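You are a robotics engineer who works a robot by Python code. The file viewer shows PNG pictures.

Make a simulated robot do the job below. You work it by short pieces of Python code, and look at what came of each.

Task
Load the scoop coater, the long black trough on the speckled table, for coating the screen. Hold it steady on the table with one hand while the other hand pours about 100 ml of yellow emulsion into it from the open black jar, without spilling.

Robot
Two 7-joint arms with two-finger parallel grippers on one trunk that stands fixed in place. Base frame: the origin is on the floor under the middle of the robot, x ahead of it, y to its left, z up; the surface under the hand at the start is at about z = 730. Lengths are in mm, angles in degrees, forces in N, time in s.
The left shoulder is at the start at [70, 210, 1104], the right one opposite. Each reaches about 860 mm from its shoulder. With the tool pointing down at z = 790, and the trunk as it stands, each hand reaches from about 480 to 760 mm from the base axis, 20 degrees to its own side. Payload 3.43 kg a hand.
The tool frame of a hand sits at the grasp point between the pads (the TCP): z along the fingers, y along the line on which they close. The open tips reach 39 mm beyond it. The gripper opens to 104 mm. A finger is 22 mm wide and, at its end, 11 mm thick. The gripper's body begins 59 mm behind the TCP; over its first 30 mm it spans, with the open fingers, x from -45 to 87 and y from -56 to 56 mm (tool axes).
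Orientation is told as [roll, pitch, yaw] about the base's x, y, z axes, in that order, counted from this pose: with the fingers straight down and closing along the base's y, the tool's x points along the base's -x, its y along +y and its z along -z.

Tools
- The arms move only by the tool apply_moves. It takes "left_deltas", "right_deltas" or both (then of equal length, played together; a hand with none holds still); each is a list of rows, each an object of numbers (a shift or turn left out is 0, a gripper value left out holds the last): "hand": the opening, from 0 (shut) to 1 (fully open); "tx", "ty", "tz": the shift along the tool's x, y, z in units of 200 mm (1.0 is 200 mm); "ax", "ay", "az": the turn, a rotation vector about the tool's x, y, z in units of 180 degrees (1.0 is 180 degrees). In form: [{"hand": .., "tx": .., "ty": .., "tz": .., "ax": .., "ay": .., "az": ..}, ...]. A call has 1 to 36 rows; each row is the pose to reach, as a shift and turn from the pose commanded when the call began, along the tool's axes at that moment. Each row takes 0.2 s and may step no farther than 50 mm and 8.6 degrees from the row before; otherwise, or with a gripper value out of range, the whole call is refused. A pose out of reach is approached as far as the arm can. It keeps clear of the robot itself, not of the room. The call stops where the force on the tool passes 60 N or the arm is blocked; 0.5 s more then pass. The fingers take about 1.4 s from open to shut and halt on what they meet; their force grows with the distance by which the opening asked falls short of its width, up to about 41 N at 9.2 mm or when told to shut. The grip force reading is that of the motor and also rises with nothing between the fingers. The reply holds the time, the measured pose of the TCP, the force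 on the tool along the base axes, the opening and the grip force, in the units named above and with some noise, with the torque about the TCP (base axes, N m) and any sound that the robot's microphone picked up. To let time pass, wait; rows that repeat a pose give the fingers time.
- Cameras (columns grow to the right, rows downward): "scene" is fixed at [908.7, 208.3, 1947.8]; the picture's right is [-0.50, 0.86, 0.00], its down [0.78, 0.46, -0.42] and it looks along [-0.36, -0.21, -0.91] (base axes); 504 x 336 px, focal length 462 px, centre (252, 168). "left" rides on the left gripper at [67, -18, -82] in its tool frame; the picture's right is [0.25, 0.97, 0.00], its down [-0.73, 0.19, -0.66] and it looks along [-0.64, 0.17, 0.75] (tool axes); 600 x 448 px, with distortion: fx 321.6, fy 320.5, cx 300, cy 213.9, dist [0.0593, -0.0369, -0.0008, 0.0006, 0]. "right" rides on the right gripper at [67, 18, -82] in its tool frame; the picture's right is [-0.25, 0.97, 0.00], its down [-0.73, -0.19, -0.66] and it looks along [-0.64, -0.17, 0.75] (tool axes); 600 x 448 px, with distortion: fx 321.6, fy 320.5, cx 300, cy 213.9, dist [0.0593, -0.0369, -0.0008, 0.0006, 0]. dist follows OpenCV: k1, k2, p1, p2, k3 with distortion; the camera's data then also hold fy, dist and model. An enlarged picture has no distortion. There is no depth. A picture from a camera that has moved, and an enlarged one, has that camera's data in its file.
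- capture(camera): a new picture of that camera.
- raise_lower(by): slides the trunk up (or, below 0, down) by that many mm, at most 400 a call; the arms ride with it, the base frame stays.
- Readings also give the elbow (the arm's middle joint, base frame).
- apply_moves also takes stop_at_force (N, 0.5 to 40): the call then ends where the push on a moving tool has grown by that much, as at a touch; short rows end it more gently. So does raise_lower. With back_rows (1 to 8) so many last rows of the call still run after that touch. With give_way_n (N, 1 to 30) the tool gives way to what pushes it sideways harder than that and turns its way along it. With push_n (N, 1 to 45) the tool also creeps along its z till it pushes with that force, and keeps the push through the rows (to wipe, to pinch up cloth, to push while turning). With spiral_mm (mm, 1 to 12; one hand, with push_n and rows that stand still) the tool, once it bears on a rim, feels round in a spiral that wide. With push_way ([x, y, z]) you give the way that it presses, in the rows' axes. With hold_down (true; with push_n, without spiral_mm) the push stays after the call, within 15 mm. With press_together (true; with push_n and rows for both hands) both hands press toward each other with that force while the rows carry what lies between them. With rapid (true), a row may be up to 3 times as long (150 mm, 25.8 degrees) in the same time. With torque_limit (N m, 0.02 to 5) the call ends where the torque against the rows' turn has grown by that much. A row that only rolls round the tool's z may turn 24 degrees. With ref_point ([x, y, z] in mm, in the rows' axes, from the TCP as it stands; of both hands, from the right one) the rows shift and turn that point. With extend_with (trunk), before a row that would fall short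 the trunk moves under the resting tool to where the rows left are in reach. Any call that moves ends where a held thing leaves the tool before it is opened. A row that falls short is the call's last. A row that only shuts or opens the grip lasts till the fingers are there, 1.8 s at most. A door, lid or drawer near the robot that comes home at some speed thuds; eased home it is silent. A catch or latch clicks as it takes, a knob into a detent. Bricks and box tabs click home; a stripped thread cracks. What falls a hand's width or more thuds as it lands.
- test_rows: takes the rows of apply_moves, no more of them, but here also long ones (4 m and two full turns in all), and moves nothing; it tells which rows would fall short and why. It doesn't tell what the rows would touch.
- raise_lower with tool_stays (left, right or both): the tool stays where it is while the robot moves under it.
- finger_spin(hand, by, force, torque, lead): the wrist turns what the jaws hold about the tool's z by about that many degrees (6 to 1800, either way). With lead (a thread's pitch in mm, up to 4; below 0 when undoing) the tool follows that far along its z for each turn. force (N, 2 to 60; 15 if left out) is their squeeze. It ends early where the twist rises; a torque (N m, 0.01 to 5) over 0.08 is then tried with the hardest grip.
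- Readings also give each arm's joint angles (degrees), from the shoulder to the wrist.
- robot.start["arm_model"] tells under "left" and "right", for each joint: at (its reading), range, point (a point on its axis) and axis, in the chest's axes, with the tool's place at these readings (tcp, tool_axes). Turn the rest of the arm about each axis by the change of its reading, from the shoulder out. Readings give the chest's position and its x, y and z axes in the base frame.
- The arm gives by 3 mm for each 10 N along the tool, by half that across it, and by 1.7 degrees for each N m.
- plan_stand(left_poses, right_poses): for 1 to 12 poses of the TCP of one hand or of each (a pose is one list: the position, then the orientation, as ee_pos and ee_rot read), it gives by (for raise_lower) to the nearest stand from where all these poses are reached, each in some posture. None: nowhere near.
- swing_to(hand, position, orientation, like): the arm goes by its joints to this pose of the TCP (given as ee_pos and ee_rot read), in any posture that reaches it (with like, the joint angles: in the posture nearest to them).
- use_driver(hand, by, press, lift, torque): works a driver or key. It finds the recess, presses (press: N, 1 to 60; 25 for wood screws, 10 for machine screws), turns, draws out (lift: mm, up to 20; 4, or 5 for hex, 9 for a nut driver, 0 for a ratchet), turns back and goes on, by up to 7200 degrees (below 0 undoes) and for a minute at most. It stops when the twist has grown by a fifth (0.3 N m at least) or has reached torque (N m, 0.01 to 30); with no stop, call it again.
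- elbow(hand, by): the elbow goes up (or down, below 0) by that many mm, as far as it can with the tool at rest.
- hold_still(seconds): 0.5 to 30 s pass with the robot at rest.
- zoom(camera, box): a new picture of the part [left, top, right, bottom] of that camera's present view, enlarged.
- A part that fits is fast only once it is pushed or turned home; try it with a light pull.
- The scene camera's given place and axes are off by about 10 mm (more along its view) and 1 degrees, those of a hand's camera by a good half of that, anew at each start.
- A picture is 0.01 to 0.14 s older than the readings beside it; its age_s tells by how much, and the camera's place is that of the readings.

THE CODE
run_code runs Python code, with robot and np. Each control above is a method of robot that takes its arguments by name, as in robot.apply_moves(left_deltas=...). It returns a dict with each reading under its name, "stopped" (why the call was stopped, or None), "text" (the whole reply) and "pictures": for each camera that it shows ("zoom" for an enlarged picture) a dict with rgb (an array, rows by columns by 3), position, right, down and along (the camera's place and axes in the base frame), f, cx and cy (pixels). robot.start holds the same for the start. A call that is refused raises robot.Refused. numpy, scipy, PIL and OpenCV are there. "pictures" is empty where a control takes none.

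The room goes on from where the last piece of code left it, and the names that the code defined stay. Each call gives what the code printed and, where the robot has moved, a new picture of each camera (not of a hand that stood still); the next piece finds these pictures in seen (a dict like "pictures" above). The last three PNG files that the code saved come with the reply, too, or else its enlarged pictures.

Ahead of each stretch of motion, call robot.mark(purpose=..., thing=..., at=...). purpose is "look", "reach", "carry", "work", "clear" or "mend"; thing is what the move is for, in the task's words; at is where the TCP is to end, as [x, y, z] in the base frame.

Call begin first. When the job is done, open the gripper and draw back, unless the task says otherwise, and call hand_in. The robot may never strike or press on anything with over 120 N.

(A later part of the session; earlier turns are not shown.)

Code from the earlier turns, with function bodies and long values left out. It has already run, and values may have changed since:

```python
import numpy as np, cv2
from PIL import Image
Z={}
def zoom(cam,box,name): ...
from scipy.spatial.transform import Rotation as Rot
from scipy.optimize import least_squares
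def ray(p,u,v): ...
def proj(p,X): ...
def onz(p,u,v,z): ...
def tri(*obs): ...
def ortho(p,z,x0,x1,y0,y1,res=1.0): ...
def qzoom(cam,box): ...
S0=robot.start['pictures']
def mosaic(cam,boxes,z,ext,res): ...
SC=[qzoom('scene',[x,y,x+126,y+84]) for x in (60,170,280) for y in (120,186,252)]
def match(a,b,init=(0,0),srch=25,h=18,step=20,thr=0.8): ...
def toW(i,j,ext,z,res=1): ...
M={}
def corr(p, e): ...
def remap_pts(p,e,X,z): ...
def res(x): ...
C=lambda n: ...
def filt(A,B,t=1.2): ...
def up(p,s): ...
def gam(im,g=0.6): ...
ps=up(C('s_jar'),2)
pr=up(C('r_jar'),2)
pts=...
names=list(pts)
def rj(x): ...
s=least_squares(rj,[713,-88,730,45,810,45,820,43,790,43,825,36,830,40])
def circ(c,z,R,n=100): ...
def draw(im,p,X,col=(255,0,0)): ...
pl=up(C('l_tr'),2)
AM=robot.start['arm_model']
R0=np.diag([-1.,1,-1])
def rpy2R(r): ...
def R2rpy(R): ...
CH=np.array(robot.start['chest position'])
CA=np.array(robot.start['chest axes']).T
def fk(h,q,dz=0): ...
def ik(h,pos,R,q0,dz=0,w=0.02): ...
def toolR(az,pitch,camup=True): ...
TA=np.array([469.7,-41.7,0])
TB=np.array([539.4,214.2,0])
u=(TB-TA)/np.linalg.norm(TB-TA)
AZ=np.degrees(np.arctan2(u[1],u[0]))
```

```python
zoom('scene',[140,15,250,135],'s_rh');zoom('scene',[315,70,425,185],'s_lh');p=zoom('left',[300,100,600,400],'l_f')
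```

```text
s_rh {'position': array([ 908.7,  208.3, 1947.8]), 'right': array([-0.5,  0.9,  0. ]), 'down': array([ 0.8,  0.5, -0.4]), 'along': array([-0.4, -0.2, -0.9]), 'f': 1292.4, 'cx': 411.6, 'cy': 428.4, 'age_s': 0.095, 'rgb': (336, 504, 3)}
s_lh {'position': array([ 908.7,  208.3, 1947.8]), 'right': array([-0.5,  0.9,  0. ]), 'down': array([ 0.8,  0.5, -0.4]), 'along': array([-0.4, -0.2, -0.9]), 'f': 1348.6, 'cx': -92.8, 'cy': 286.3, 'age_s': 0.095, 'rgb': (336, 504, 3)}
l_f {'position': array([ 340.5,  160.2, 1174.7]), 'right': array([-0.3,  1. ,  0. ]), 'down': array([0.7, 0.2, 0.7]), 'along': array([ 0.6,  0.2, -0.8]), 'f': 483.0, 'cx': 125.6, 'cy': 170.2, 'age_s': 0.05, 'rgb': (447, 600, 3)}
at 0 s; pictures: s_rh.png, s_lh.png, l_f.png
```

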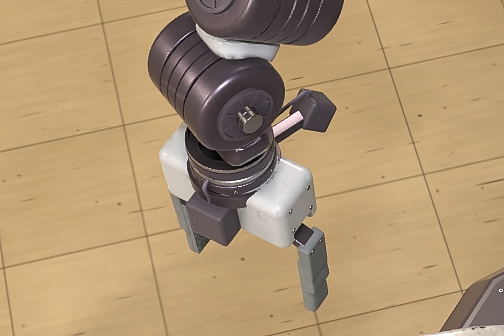

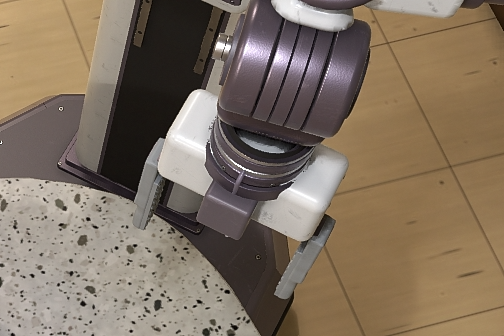

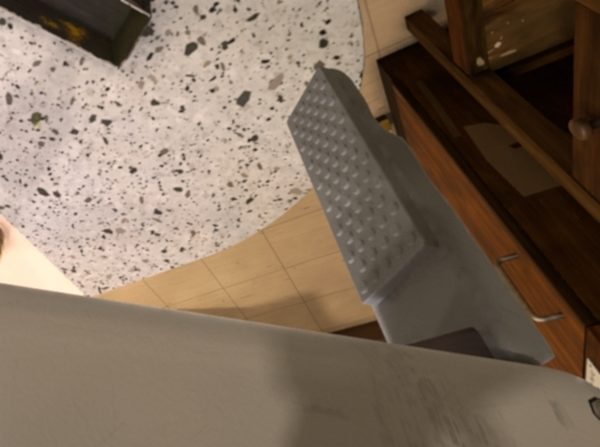

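```python
from scipy.spatial.transform import Slerp
CMD={h:(np.array(robot.start[h+'_ee_pos'],float),rpy2R(robot.start[h+'_ee_rot'])) for h in('left','right')}
def rows(h,poses):
    p0,Rr=CMD[h];out=[]
    for P in poses:
        t=Rr.T@(np.array(P[0])-p0)/200;a=Rot.from_matrix(Rr.T@P[1]).as_rotvec()/np.pi
        d=dict(tx=t[0],ty=t[1],tz=t[2],ax=a[0],ay=a[1],az=a[2])
        if len(P)>2 and P[2] is not None:d['hand']=P[2]
        out.append({k:float(v) for k,v in d.items()})
    return out
def steps(h,poses):
    L=[CMD[h]]+[p[:2] for p in poses]
    return max(np.linalg.norm(b[0]-a[0]) for a,b in zip(L,L[1:])),max(np.degrees(Rot.from_matrix(a[1].T@b[1]).magnitude()) for a,b in zip(L,L[1:]))
def ease(n,r=0.25):
    t=np.arange(1,n+1)/n;v=1/(1-r)
    return np.where(t<r,v*t*t/(2*r),np.where(t>1-r,1-v*(1-t)**2/(2*r),v*(t-r/2)))
def bez(P,s):
    P=[np.array(p,float) for p in P]
    while len(P)>1:P=[a*(1-s)+b*s for a,b in zip(P,P[1:])]
    return P[0]
def path(h,ctrl,R1,n,hand=None):
    p0,Rr=CMD[h];sl=Slerp([0,1],Rot.from_matrix([Rr,R1]))
    return [(bez([p0]+ctrl,s),sl(min(1,s)).as_matrix(),hand) for s in ease(n)]
LOG=[]
def show(r,h):
    print('t',r['time_s'],'stopped',r['stopped'])
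    for k in('ee_pos','ee_rot','contact_force','ft_torque','finger_gap','grasp_force','joint angles'):print(' ',h,k,r.get(h+'_'+k))
def go(h,poses,**kw):
    r=robot.apply_moves(**{h+'_deltas':rows(h,poses)},**kw);LOG.append(r)
    if r['stopped']: CMD[h]=(np.array(r[h+'_ee_pos'],float),rpy2R(r[h+'_ee_rot']))
    else: CMD[h]=(np.array(poses[-1][0],float),poses[-1][1])
    print(r['text']);return r
RL=toolR(AZ+180,60,False);GL=TB-45*u+[0,0,777];PL=GL-65*RL[:,2]
pp=path('left',[PL-110*RL[:,2],PL],RL,19)
print(GL,PL,R2rpy(RL),steps('left',pp));print(robot.test_rows(left_deltas=rows('left',pp+[(GL,RL)]))['text'])
```

```text
[527.6 170.8 777. ] [536.1 202.1 833.3] [   0.   -30.  -105.2] (np.float64(26.509426573891286), np.float64(7.600344152495255))
every row is in reach
at 0 s; pictures: scene
```

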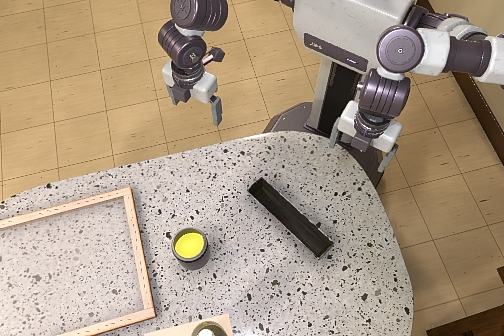

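```python
robot.mark(purpose='reach',thing='scoop coater',at=GL.tolist())
pp=path('left',[PL-110*RL[:,2],PL],RL,19,hand=0.87)
r=go('left',pp)
```

```text
time_s: 5.0
left_ee_pos: [535.0, 201.2, 834.3]
left_ee_rot: [0.2, -29.9, -105.6]
left_contact_force: [-0.6, -0.2, -0.7]
left_ft_torque: [0.01, -0.02, -0.01]
left_finger_gap: 90.2
left_grasp_force: 0.1
left_joint angles: [105.1, 40.0, -124.4, 87.4, -46.9, 37.0, 39.2]
left_elbow: [352.5, 419.2, 1164.9]
right_ee_pos: [474.9, -196.1, 1066.8]
right_ee_rot: [0.0, -0.1, 0.0]
right_contact_force: [0.1, 0.0, 0.0]
right_ft_torque: [0.0, -0.02, -0.05]
right_finger_gap: 103.9
right_grasp_force: 0.1
right_joint angles: [136.2, 30.2, -113.9, 102.4, -83.7, 38.2, 155.9]
right_elbow: [301.4, -363.7, 1326.1]
left joints allow a turn about the tool's z of: [220.0, -150.0]
trunk travel left (down, up): [-598.0, 342.0]
chest position: [4.6, -0.3, 1103.4]
chest axes: [[1.0, 0.0, -0.0042], [0.0, 1.0, -0.0004], [0.0042, 0.0004, 1.0]]
at 5 s; pictures: scene, left
```

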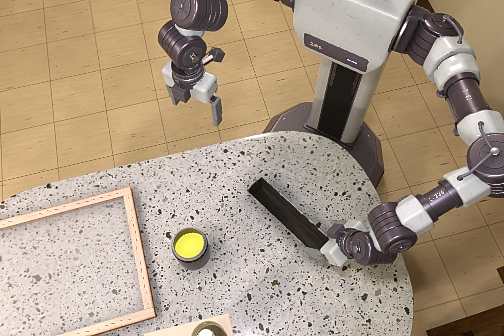

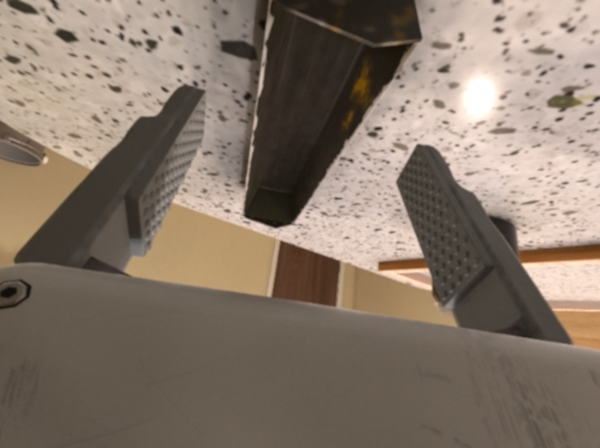

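```python
L1=seen['left']
LC1=[qzoom('left',[x,y,x+200,y+150]) for x in (0,130,270,400) for y in (0,120)]
ext2=(330,720,-120,330)
a2=mosaic('scene',SC,730,ext2,1);b2=mosaic('left',LC1,730,ext2,1)
m=match(a2,b2,step=12,h=15);M['sk']=filt(toW(m[:,0],m[:,1],ext2,730),toW(m[:,2],m[:,3],ext2,730));print(len(m),len(M['sk'][0]))
V={'s':(S0['scene'],0),'l':(S0['left'],1),'r':(S0['right'],2),'k':(L1,1)}
def fit():
    ks=[k for k in V if k!='s']
    def res(x):
        z=x[18];r=[]
        e={k:x[6*V[k][1]:6*V[k][1]+6]+(x[19+6*ks.index(k):25+6*ks.index(k)] if k!='s' else 0) for k in V}
        for n,(A,B) in M.items():
            r.append(((remap_pts(V[n[0]][0],e[n[0]],A,z)-remap_pts(V[n[1]][0],e[n[1]],B,z))[:,:2]/0.7).ravel())
        r.append(x[:6]/np.array([6,6,10,.6,.6,.6]));r.append(x[6:12]/np.array([3.5,3.5,5,.35,.35,.35]));r.append(x[12:18]/np.array([3.5,3.5,5,.35,.35,.35]));r.append([(z-730)/8])
        r.append(x[19:]/np.tile([.4,.4,.4,.08,.08,.08],len(ks)))
        return np.concatenate(r)
    sol=least_squares(res,np.r_[np.zeros(18),730,np.zeros(6*len(ks))])
    print(sol.x[:19].round(2).tolist(),np.median(np.abs(sol.fun)));print(np.sqrt(np.diag(np.linalg.inv(sol.jac.T@sol.jac)))[:19].round(2).tolist())
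    return {'scene':sol.x[:6],'left':sol.x[6:12],'right':sol.x[12:18]},sol.x[18]
E,ZT=fit()
def corners():
    return [tri((C('s_tr1'),211,53),(C('l_tr'),56,7))[0],tri((C('s_tr1'),97,158),(C('l_tr3'),84,238))[0],tri((C('s_tr2'),241,291),(C('l_tr2'),375,426))[0],tri((C('s_tr2'),358,171),(C('l_tr2'),484,251))[0]]
K=corners();print(K)
p=up(corr(L1,E['left']),2);im=gam(p['rgb'],0.7);draw(im,p,np.array(K+K[:1]))
Rm=rpy2R(r['left_ee_rot']);pm=np.array(r['left_ee_pos'])
for sy in(-45.1,45.1):draw(im,p,pm+np.array([[11,sy,-20],[11,sy,39],[-11,sy,39],[-11,sy,-20]])@Rm.T,(0,255,0))
Image.fromarray(im).save('a.png')
p=zoom('left',[220,140,340,240],'l_end');Image.fromarray(gam(p['rgb'],0.5)).save('l_end.png')
p=zoom('left',[240,0,440,130],'l_near');Image.fromarray(gam(p['rgb'],0.5)).save('l_near.png')
```

```text
163 144
[7.98, 3.54, 3.73, 0.58, -0.56, 0.26, -4.29, 4.38, -4.34, 0.18, -0.38, -0.08, -4.69, -2.28, 2.08, -0.09, -0.34, 0.06, 728.59] 0.0940227506866417
[1.78, 1.61, 3.81, 0.07, 0.09, 0.15, 0.69, 2.17, 1.46, 0.06, 0.14, 0.1, 1.29, 2.06, 1.71, 0.09, 0.14, 0.14, 2.54]
[array([440.6, -36. , 764.4]), array([498.1, -51.7, 763. ]), array([568.9, 204.2, 762.5]), array([510.4, 220.1, 763. ])]
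l_end {'position': array([544.1, 302.2, 873.7]), 'right': array([ 1. , -0. , -0.1]), 'down': array([ 0.1, -0.3,  0.9]), 'along': array([-0.1, -0.9, -0.3]), 'f': 1435.4, 'cx': 388.5, 'cy': 329.7, 'age_s': 0.043, 'rgb': (447, 600, 3)}
l_near {'position': array([544.1, 302.2, 873.7]), 'right': array([ 1. , -0. , -0.1]), 'down': array([ 0.1, -0.3,  0.9]), 'along': array([-0.1, -0.9, -0.3]), 'f': 976.0, 'cx': 180.9, 'cy': 668.4, 'age_s': 0.043, 'rgb': (447, 600, 3)}
at 5 s; pictures: a.png, l_end.png, l_near.png
```

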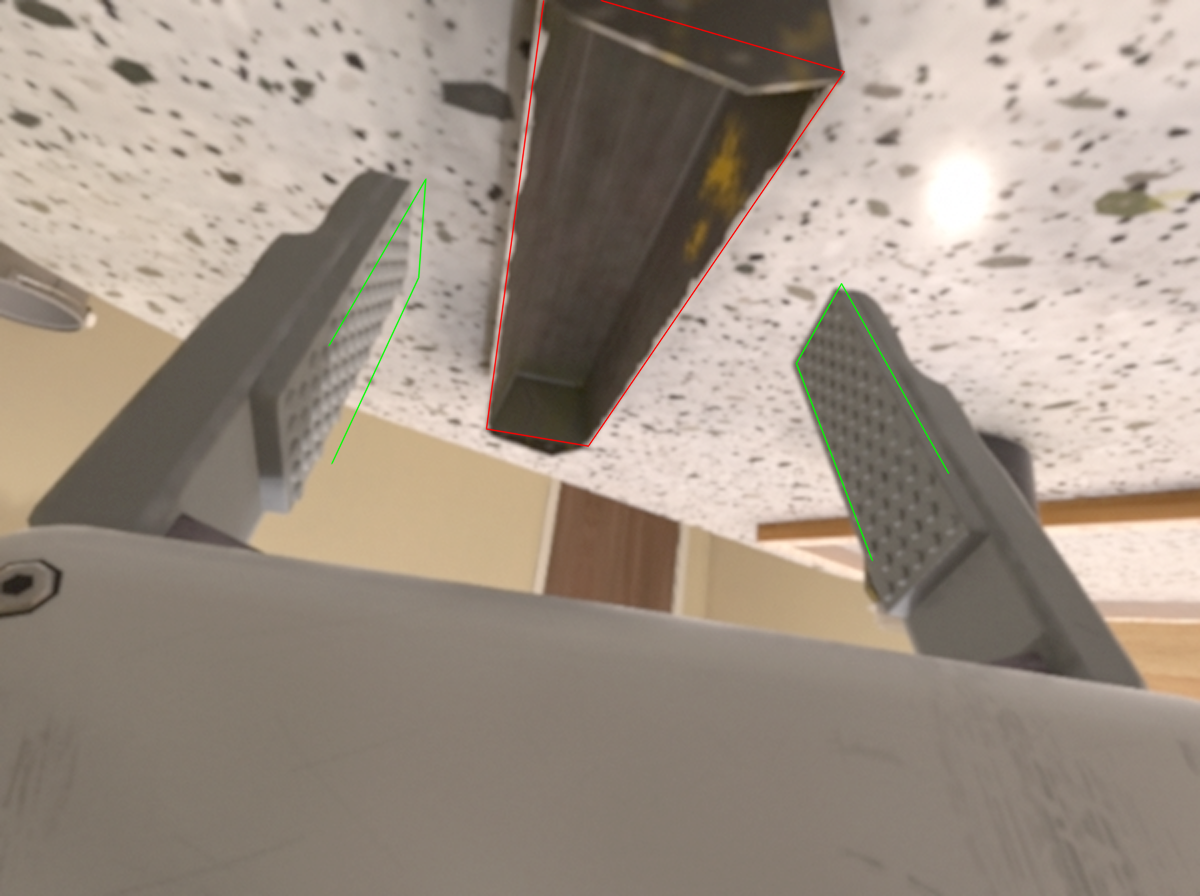

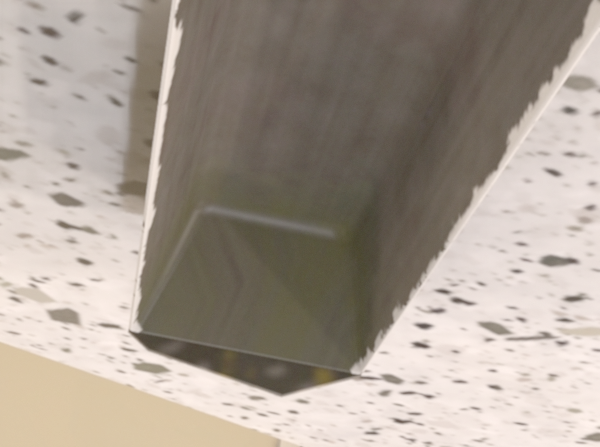

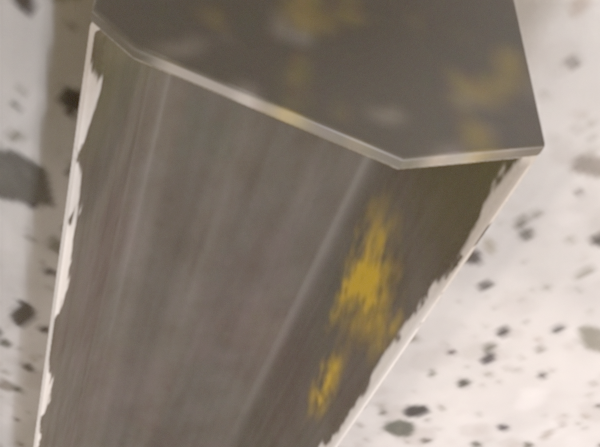

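```python
TA=(K[0]+K[1])/2;TB=(K[2]+K[3])/2;TA[2]=TB[2]=0;u=(TB-TA)/np.linalg.norm(TB-TA);AZ=np.degrees(np.arctan2(u[1],u[0]));nn=np.array([u[1],-u[0],0])
def onplane(p,uu,vv,X0,N):
    o,d=ray(p,uu,vv);return o+d*((X0-o)@N)/(d@N)
def tc(X):return np.array([(X-TA)@u,(X-TA)@nn,X[2]])
for q in((281,394),(131,331),(364,375),(205,209),(345,235)):print(tc(onplane(C('l_end'),*q,TA,u)))
print(tc(onplane(C('l_near'),400,165,TB,u)))
RL=toolR(AZ+180,60,False);GL=TB-45*u+0.7*nn+[0,0,776]
robot.mark(purpose='reach',thing='scoop coater',at=GL.tolist())
pp=path('left',[GL],RL,6)+[(GL,RL,55/104)]
r=go('left',pp)
```

```text
[ -0.   10.2 773.9]
[ -0.  -30.4 764.7]
[ -0.   31.  764.6]
[  0.  -17.7 727.3]
[ -0.   20.4 726.5]
[265.5  10.5 774.7]
time_s: 7.4
left_ee_pos: [527.0, 168.0, 777.4]
left_ee_rot: [0.1, -29.9, -105.6]
left_contact_force: [-0.2, -0.3, 0.6]
left_ft_torque: [0.05, -0.01, 0.02]
left_finger_gap: 62.2
left_grasp_force: 26.2
left_joint angles: [96.9, 37.0, -122.2, 87.4, -42.7, 30.3, 41.3]
left_elbow: [370.0, 403.1, 1125.3]
right_ee_pos: [475.0, -196.3, 1066.7]
right_ee_rot: [0.0, -0.1, 0.0]
right_contact_force: [0.0, 1.1, 0.4]
right_ft_torque: [-0.01, 0.0, 0.03]
right_finger_gap: 103.9
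right_grasp_force: 0.1
right_joint angles: [136.2, 30.2, -113.9, 102.4, -83.7, 38.2, 155.9]
right_elbow: [301.4, -363.7, 1326.1]
left joints allow a turn about the tool's z of: [220.0, -140.0]
trunk travel left (down, up): [-598.0, 342.0]
chest position: [4.8, -0.5, 1103.4]
chest axes: [[1.0, 0.0, -0.0043], [0.0, 1.0, -0.0003], [0.0043, 0.0003, 1.0]]
at 7 s; pictures: scene, left
```

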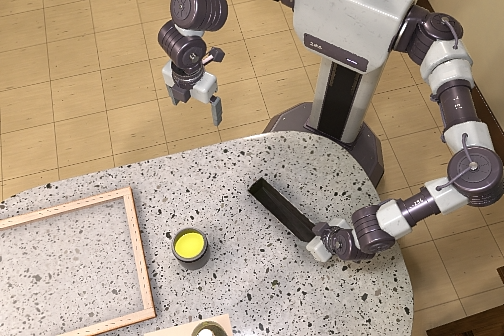

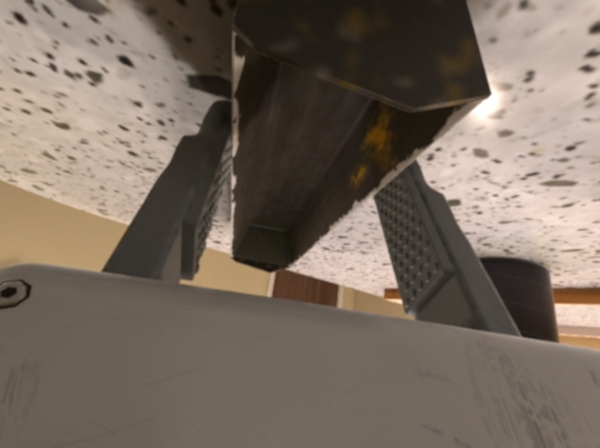

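```python
L2=seen['left']
p=zoom('scene',[235,165,345,270],'s_trb');p=up(C('s_trb'),2);im=p['rgb'].copy();draw(im,p,np.array(K+K[:1]));Image.fromarray(im).save('a.png')
p=zoom('left',[190,120,430,300],'l_empty');p=up(C('l_empty'),2);im=gam(p['rgb'],.6);draw(im,p,np.array(K+K[:1]));Image.fromarray(im).save('b.png')
ps=up(C('s_jar'),2);pr=up(C('r_jar'),2)
s=least_squares(rj,[713,-88,730,45,810,45,820,43,790,43,825,36,830,40]);print(s.x,s.fun.std());JC=s.x[:2].copy()
PH=30;AG=50;HG=786.;ZA=15
RG=toolR(AG,PH,False);GP=np.r_[JC,HG];GR=GP-ZA*RG[:,2];PR=GR-90*RG[:,2]
pp=path('right',[PR-110*RG[:,2],PR],RG,16)
print(GR,PR,R2rpy(RG),steps('right',pp))
RP=toolR(AZ,PH+45,False);RP2=toolR(AZ,PH+80,False)
print(robot.test_rows(right_deltas=rows('right',pp+[(GR,RG),(GR+[0,0,60],RG),(np.array([465,-60,850]),RP),(np.array([470,-30,850]),RP2)]))['text'])
p=up(corr(L2,E['left']),2);im=gam(p['rgb'],.7)
for z in (729,750,770):draw(im,p,circ(JC,z,45.3))
Image.fromarray(im).save('c.png')
```

```text
s_trb {'position': array([ 908.7,  208.3, 1947.8]), 'right': array([-0.5,  0.9,  0. ]), 'down': array([ 0.8,  0.5, -0.4]), 'along': array([-0.4, -0.2, -0.9]), 'f': 1477.0, 'cx': 130.4, 'cy': 9.6, 'age_s': 0.071, 'rgb': (336, 504, 3)}
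l_empty {'position': array([536. , 268.1, 817.3]), 'right': array([ 1. , -0. , -0.1]), 'down': array([ 0.1, -0.3,  0.9]), 'along': array([-0.1, -0.9, -0.3]), 'f': 799.1, 'cx': 275.7, 'cy': 232.8, 'age_s': 0.025, 'rgb': (447, 600, 3)}
[713.8 -91.3 736.1  45.4 817.6  45.1 828.   43.8 779.5  42.6 823.5  37.7
 834.4  41. ] 0.6203287928057458
[ 705.4 -101.2  793.5] [ 655.3 -160.9  838.5] [ -0. -60.  50.] (np.float64(30.648292867088113), np.float64(6.369470656353686))
every row is in reach
at 7 s; pictures: scene, l_empty.png, b.png, c.png
```

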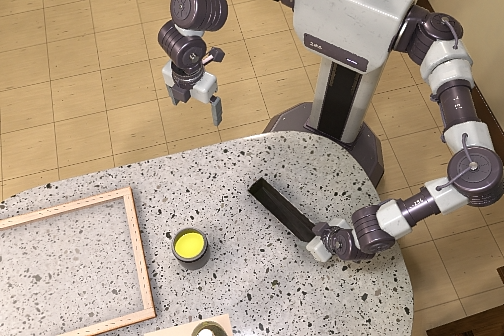

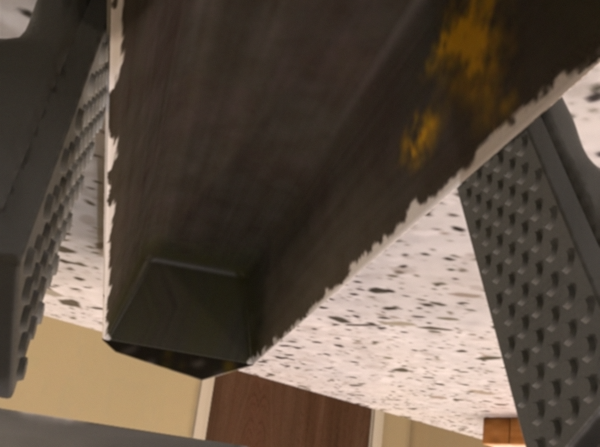

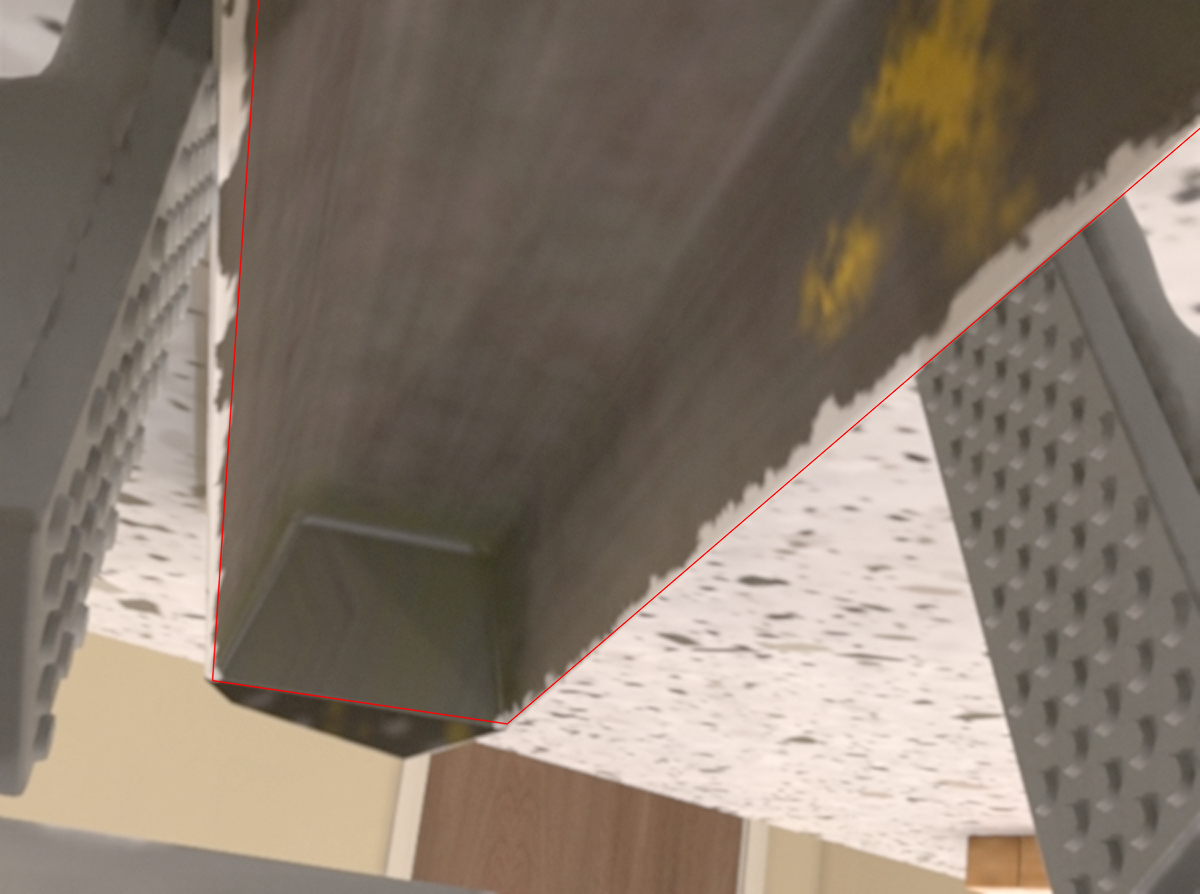

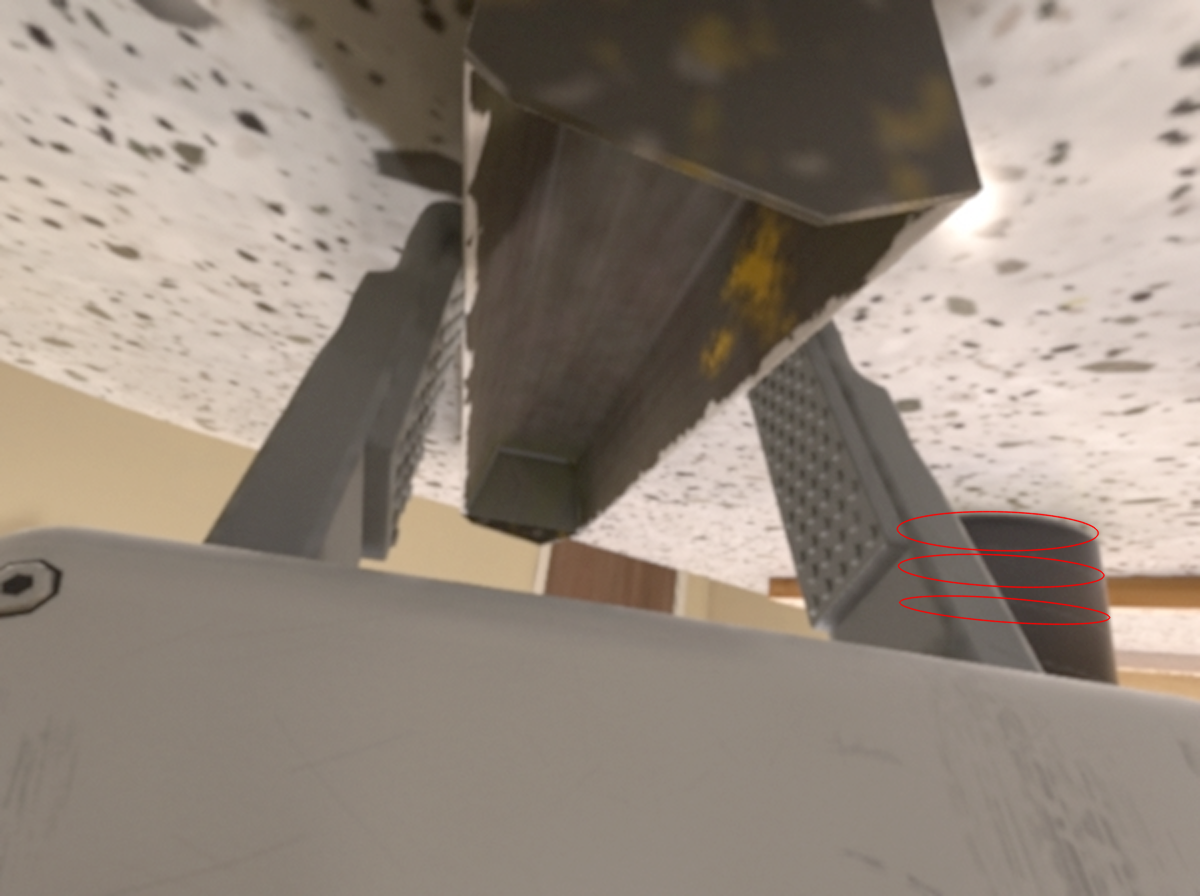

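```python
robot.mark(purpose='reach',thing='open black jar',at=GR.tolist())
r=go('right',path('right',[PR-110*RG[:,2],PR],RG,16,hand=1.0))
```

```text
time_s: 11.9
left_ee_pos: [526.7, 167.7, 777.4]
left_ee_rot: [-0.1, -30.0, -105.5]
left_contact_force: [0.2, 0.1, -0.4]
left_ft_torque: [-0.08, 0.01, 0.02]
left_finger_gap: 62.2
left_grasp_force: 25.6
left_joint angles: [97.0, 37.1, -122.1, 87.6, -42.8, 30.3, 41.4]
left_elbow: [368.0, 400.0, 1124.4]
right_ee_pos: [654.3, -159.9, 838.3]
right_ee_rot: [0.5, -59.7, 49.8]
right_contact_force: [0.4, -0.4, 0.6]
right_ft_torque: [0.04, -0.01, 0.01]
right_finger_gap: 103.9
right_grasp_force: 0.1
right_joint angles: [88.9, 47.4, -116.9, 90.9, -2.6, 5.2, 85.6]
right_elbow: [333.0, -453.3, 1088.6]
right joints allow a turn about the tool's z of: [100.0, -270.0]
trunk travel left (down, up): [-598.0, 342.0]
chest position: [5.3, -0.3, 1103.5]
chest axes: [[1.0, 0.0, -0.0046], [0.0, 1.0, 0.0002], [0.0046, -0.0002, 1.0]]
at 12 s; pictures: scene, right
```

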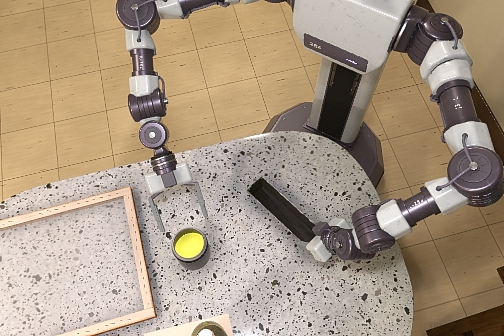

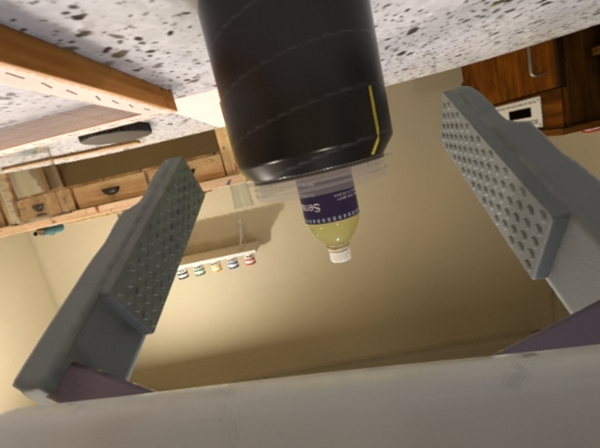

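```python
R1=seen['right']
p=up(corr(R1,E['right']),2);im=gam(p['rgb'],0.7)
for z,R_ in ((760,45.3),(786,45.3),(817.5,45.3),(828,43.8),(836,41)):draw(im,p,circ(JC,z,R_))
Rm=rpy2R(r['right_ee_rot']);pm=np.array(r['right_ee_pos'])
for sy in(-52,52):draw(im,p,pm+np.array([[11,sy,-20],[11,sy,39],[-11,sy,39],[-11,sy,-20]])@Rm.T,(0,255,0))
Image.fromarray(im).save('a.png')
p=Z['r_neck']=qzoom('right',[220,110,410,230]);Image.fromarray(up(p,2)['rgb']).save('b.png')
Z['s_g']=qzoom('scene',[125,165,245,280]);p=up(C('s_g'),2);im=p['rgb'].copy()
for sy in(-52,52):draw(im,p,pm+np.array([[11,sy,-20],[11,sy,39],[-11,sy,39],[-11,sy,-20]])@Rm.T,(0,255,0))
Image.fromarray(im).save('c.png')
```

```text
at 12 s; pictures: a.png, b.png, c.png
```

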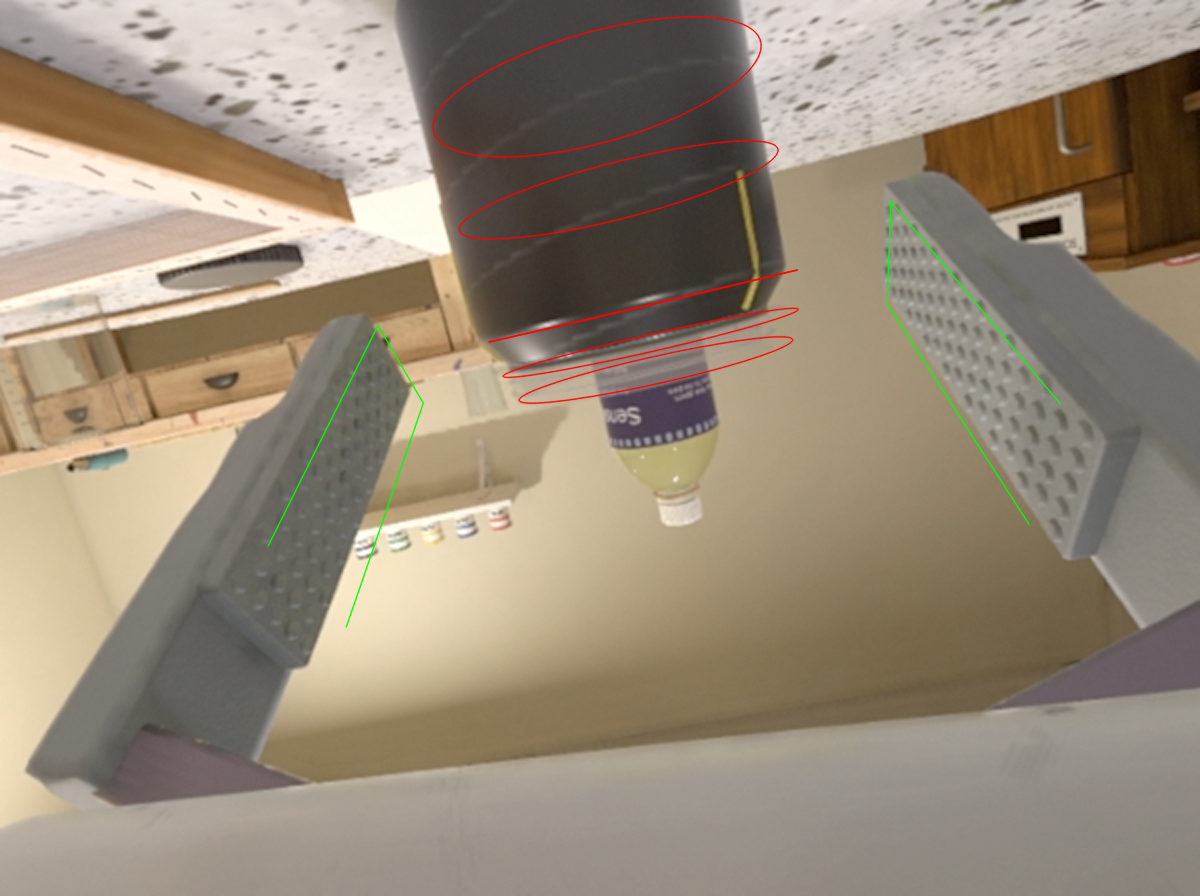

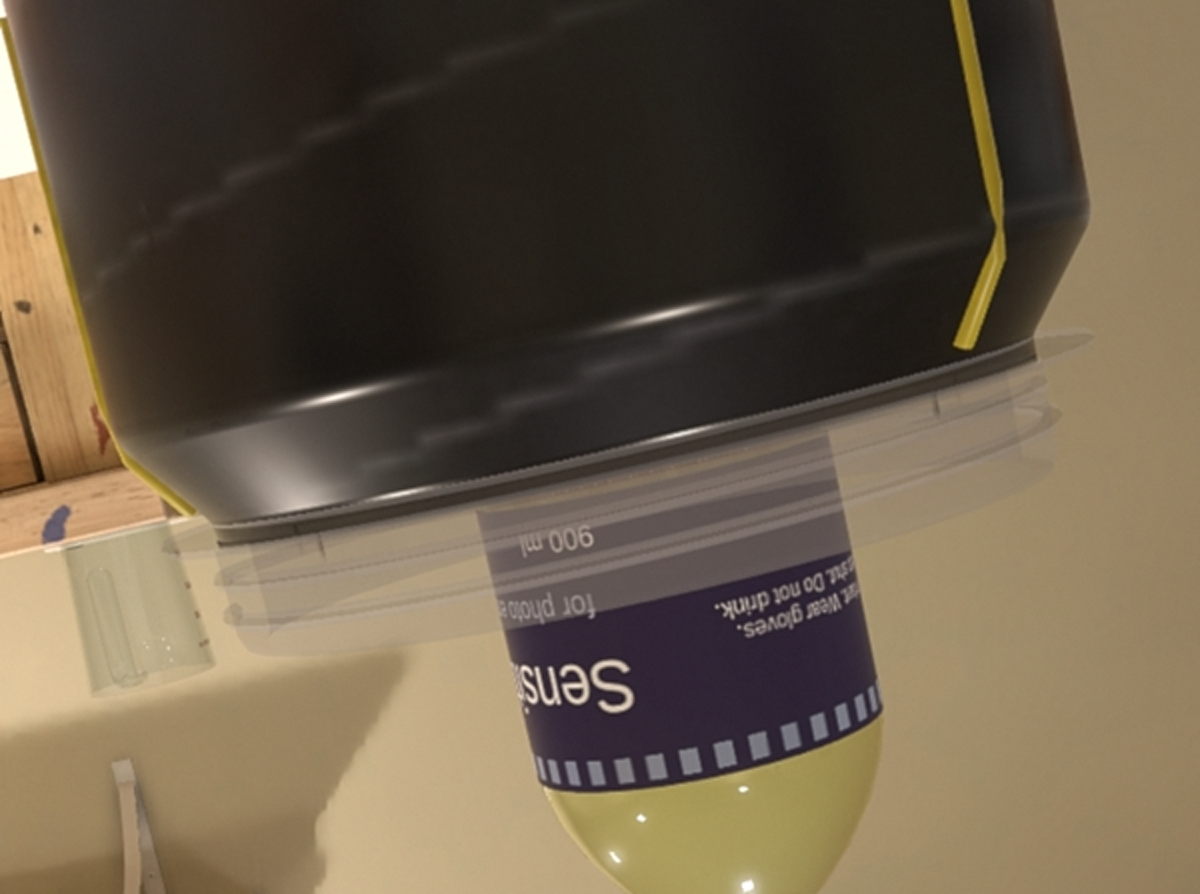

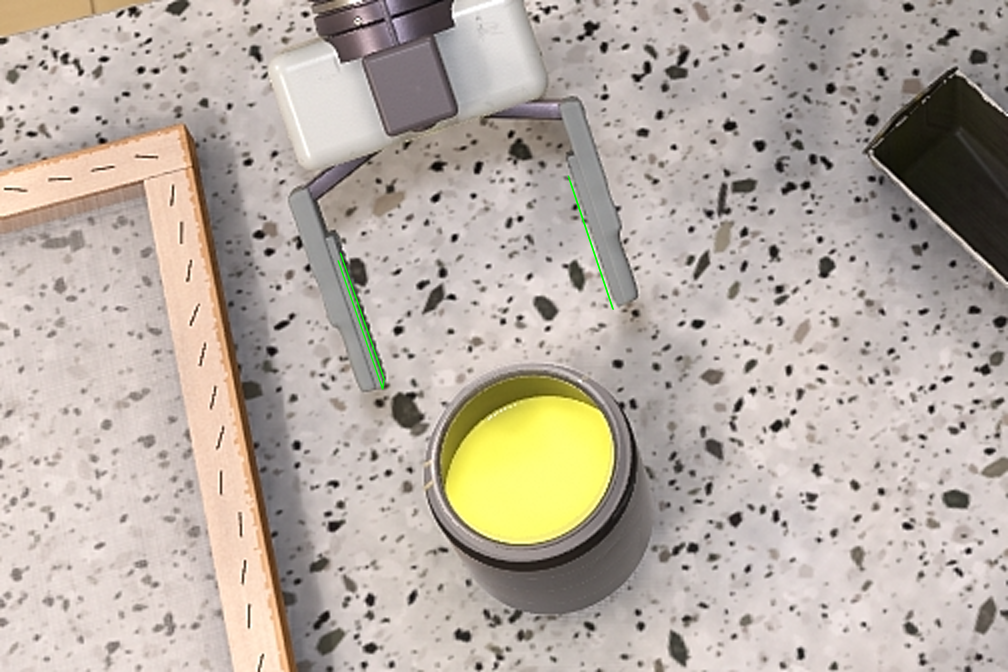

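```python
pn=up(C('r_neck'),2);o=pn['position'];N=np.r_[JC,0]-o;N[2]=0;N/=np.linalg.norm(N);Sd=np.array([-N[1],N[0],0])
for q in((238,645),(1052,462),(218,543),(1036,355),(163,543),(1093,334),(120,445),(1088,212),(268,600),(1012,420)):
    X=onplane(pn,*q,np.r_[JC,0],N);print(q,round((X-np.r_[JC,0])@Sd,1),round(X[2],1))
GR=GP-ZA*RG[:,2]-2*RG[:,1]
robot.mark(purpose='reach',thing='open black jar',at=GR.tolist())
r=go('right',path('right',[GR],RG,8)+[(GR,RG,81/104)])
```

```text
(238, 645) -43.1 837.7
(1052, 462) 36.4 837.5
(218, 543) -42.5 827.6
(1036, 355) 36.7 827.4
(163, 543) -47.8 826.5
(1093, 334) 42.1 826.7
(120, 445) -49.5 816.4
(1088, 212) 43.5 815.8
(268, 600) -39.1 834.1
(1012, 420) 33.4 832.8
time_s: 14.7
left_ee_pos: [526.7, 167.9, 777.4]
left_ee_rot: [-0.1, -30.0, -105.5]
left_contact_force: [-0.2, 0.3, 0.1]
left_ft_torque: [-0.07, 0.0, -0.04]
left_finger_gap: 62.2
left_grasp_force: 25.8
left_joint angles: [97.0, 37.1, -122.1, 87.6, -42.8, 30.2, 41.4]
left_elbow: [368.0, 400.0, 1124.4]
right_ee_pos: [707.4, -101.5, 794.4]
right_ee_rot: [0.5, -59.6, 49.9]
right_contact_force: [-1.0, -0.6, 0.0]
right_ft_torque: [-0.04, -0.03, -0.04]
right_finger_gap: 90.4
right_grasp_force: 35.7
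right_joint angles: [82.0, 33.3, -115.3, 73.3, 0.2, 7.9, 87.4]
right_elbow: [376.8, -381.0, 1046.0]
right joints allow a turn about the tool's z of: [200.0, -280.0]
trunk travel left (down, up): [-598.0, 342.0]
chest position: [5.5, 0.0, 1103.7]
chest axes: [[1.0, 0.0, -0.0048], [0.0, 1.0, -0.0001], [0.0048, 0.0001, 1.0]]
at 15 s; pictures: scene, right
```

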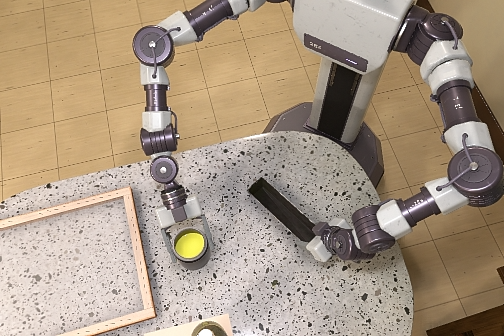

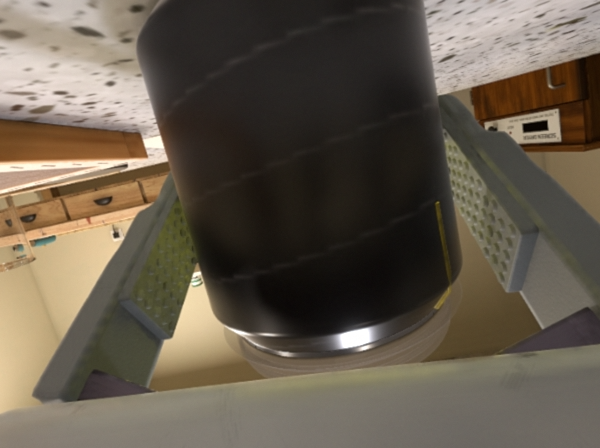

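```python
R2=seen['right'];rG=r
Z['s_jar2']=qzoom('scene',[160,218,225,278]);p=up(C('s_jar2'),2);im=p['rgb'].copy()
for i,n in enumerate(names): draw(im,p,circ(JC,*s.x[2+2*i:4+2*i]))
Image.fromarray(im).save('a.png')
ZT=728.6;H=109
g=np.mgrid[-43:43.1:1,-43:43.1:1,3.25:H:0.5].reshape(3,-1).T
rin=np.interp(g[:,2],[0,87,97,109],[42.6,42.6,36.3,36.3]);g=g[np.hypot(g[:,0],g[:,1])<rin]
def Vret(th,head=0):
    t=np.radians(th);return ((g[:,2]-H)*np.cos(t)-(g[:,0]-36.3)*np.sin(t)<head).sum()*0.5/1000
print('V0',(g[:,2]<779.5-ZT).sum()*.5/1000,'cap',len(g)*.5/1000);print([(t,round(Vret(t))) for t in range(50,82,2)])
# jar frame: x = pour side, z = axis, origin at the bottom's middle
def jarR(az,th):return Rot.from_euler('ZY',[az,th],degrees=True).as_matrix()
Rm=rpy2R(rG['right_ee_rot']);pm=np.array(rG['right_ee_pos'])
J0=np.r_[JC,ZT];off=(np.r_[JC,HG]-pm)@Rm[:,1];print('off',off);J0=J0-off*Rm[:,1]
RJT=jarR(AG,0).T@Rm;PJT=jarR(AG,0).T@(pm-J0);LIP=np.array([39,0,H]);print(PJT)
def pour_pose(th,s_=120):
    Rj=jarR(AZ,th);t=np.radians(th);lip=TA+s_*u+[0,0,772+H*np.cos(t)+6.7*np.sin(t)]
    return lip+Rj@(PJT-LIP),Rj@RJT
for th in(20,40,55,65,75):print(th,pour_pose(th)[0],R2rpy(pour_pose(th)[1]))
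print(robot.test_rows(right_deltas=rows('right',[(GR+[0,0,70],RG)]+[pour_pose(t) for t in(20,40,55,65,72,78,85)]))['text'])
```

```text
V0 274.224 cap 578.698
[(50, 352), (52, 333), (54, 314), (56, 293), (58, 272), (60, 251), (62, 230), (64, 210), (66, 191), (68, 172), (70, 154), (72, 137), (74, 120), (76, 104), (78, 89), (80, 75)]
off 1.577623151393558
[-11.9  -0.1  65.8]
20 [484.6  11.5 853.5] [  0.5 -39.6  74.6]
40 [483.5   7.5 859.5] [  0.4 -19.6  74.6]
55 [484.1   9.6 856.9] [ 0.4 -4.6 74.6]
65 [485.2  13.3 852. ] [ 0.4  5.4 74.6]
75 [486.7  18.9 844.7] [ 0.4 15.4 74.6]
every row is in reach
at 15 s; pictures: scene, a.png
```

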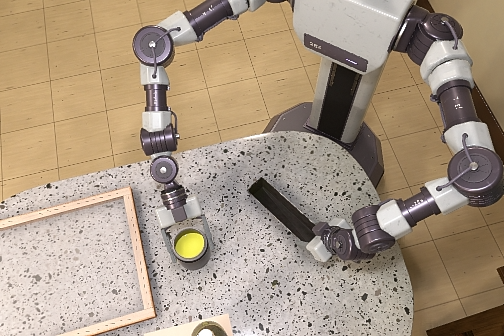

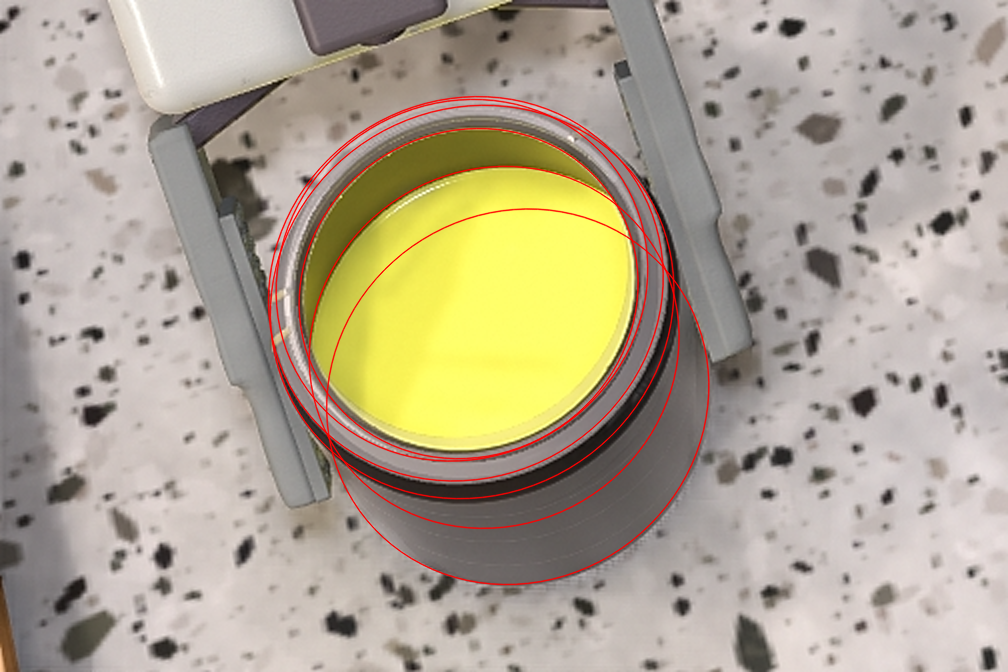

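```python
edge=np.array([TA+s_*u+n_*nn+[0,0,765] for s_ in np.arange(-2,268,3) for n_ in(-31,31)]+[TA+s_*u+n_*nn+[0,0,np.interp(n_,[-31,-22,10,31],[765,768,775,765])] for s_ in(-2,2,264) for n_ in np.arange(-31,31,2)])
def clear(P):
    Rj=P[1]@RJT.T;o=P[0]-Rj@PJT;q=(edge-o)@Rj
    dr=np.hypot(q[:,0],q[:,1])-46;dz=np.maximum(-q[:,2],q[:,2]-H)
    return np.hypot(np.maximum(dr,0),np.maximum(dz,0)).min()
sm=lambda x:(lambda t:t*t*(3-2*t))(np.clip(x,0,1))
n=27;pp=[];Pe=pour_pose(48)[0];e1=np.r_[ease(22,0.3),np.ones(5)]
for i in range(n):
    pos=bez([GR,GR+[0,0,95],Pe+[70,-30,15],Pe],e1[i]);th=48*sm((i+1-13)/14)
    pp.append((pos,jarR(AG+(AZ-AG)*sm((i+1-3)/17),th)@RJT))
cl=np.array([clear(P) for P in pp]);print(steps('right',pp),cl,[round(clear(pour_pose(t)),1) for t in(55,60,65,70,75,80)])
t=robot.test_rows(right_deltas=rows('right',pp))['text'];print(t)
if cl.min()>8 and t.startswith('every'):
    robot.mark(purpose='carry',thing='open black jar',at=Pe.tolist())
    r=go('right',pp)
    W0=robot.hold_still(seconds=2);show(W0,'right');show(W0,'left')
    Z['s_p0']=qzoom('scene',[225,140,345,250]);p=up(C('s_p0'),2);im=p['rgb'].copy();draw(im,p,np.array(K+K[:1]))
    def jarpose(r):
        Rj=rpy2R(r['right_ee_rot'])@RJT.T;return np.array(r['right_ee_pos'])-Rj@PJT,Rj
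    o,Rj=jarpose(W0);draw(im,p,o+circ([0,0],H,39.3)@Rj.T,(0,255,0));Image.fromarray(im).save('a.png');print(tc(o+Rj@LIP),np.degrees(np.arccos(Rj[2,2])))
```

```text
(np.float64(21.56619007477576), np.float64(5.113782641708255)) [172.5 172.3 171.6 169.5 165.2 157.7 146.9 133.6 118.5 102.   84.7  67.4
  51.6  40.4  35.6  30.4  24.7  19.8  16.2  14.   13.   12.4  12.4  12.7
  13.1  13.5  13.7] [np.float64(14.1), np.float64(14.4), np.float64(14.6), np.float64(14.9), np.float64(13.2), np.float64(11.2)]
every row is in reach
time_s: 21.2
left_ee_pos: [525.9, 167.2, 779.4]
left_ee_rot: [-0.1, -30.0, -105.5]
left_contact_force: [-0.7, 0.7, 0.3]
left_ft_torque: [-0.01, 0.0, 0.0]
left_finger_gap: 62.2
left_grasp_force: 25.1
left_joint angles: [96.8, 37.2, -121.7, 87.6, -43.2, 30.2, 41.2]
left_elbow: [369.2, 405.2, 1124.3]
right_ee_pos: [482.7, 9.6, 859.0]
right_ee_rot: [0.3, -11.8, 74.5]
right_contact_force: [-0.4, -0.6, -3.9]
right_ft_torque: [0.0, 0.02, 0.0]
right_finger_gap: 90.4
right_grasp_force: 35.5
right_joint angles: [114.3, 9.2, -121.7, 105.4, -46.0, 12.1, 112.4]
right_elbow: [396.3, -243.3, 1235.5]
right joints allow a turn about the tool's z of: [70.0, -290.0]
trunk travel left (down, up): [-598.0, 342.0]
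chest position: [6.3, 1.5, 1103.5]
chest axes: [[1.0, 0.0, -0.0048], [0.0, 1.0, -0.001], [0.0048, 0.001, 1.0]]
t 23.2 stopped None
  right ee_pos [482.8, 9.6, 859.0]
  right ee_rot [0.3, -11.8, 74.5]
  right contact_force [-0.4, 0.5, -3.1]
  right ft_torque [0.04, 0.02, -0.01]
  right finger_gap 90.4
  right grasp_force 35.5
  right joint angles [114.3, 9.2, -121.7, 105.4, -46.0, 12.1, 112.4]
t 23.2 stopped None
  left ee_pos [525.9, 167.2, 779.4]
  left ee_rot [-0.1, -30.0, -105.5]
  left contact_force [-0.5, -0.2, 0.2]
  left ft_torque [0.01, 0.03, -0.02]
  left finger_gap 62.2
  left grasp_force 25.0
  left joint angles [96.8, 37.2, -121.7, 87.6, -43.2, 30.1, 41.2]
[121.3  -1.1 850.3] 47.80023340266327
at 23 s; pictures: scene, right, a.png
```

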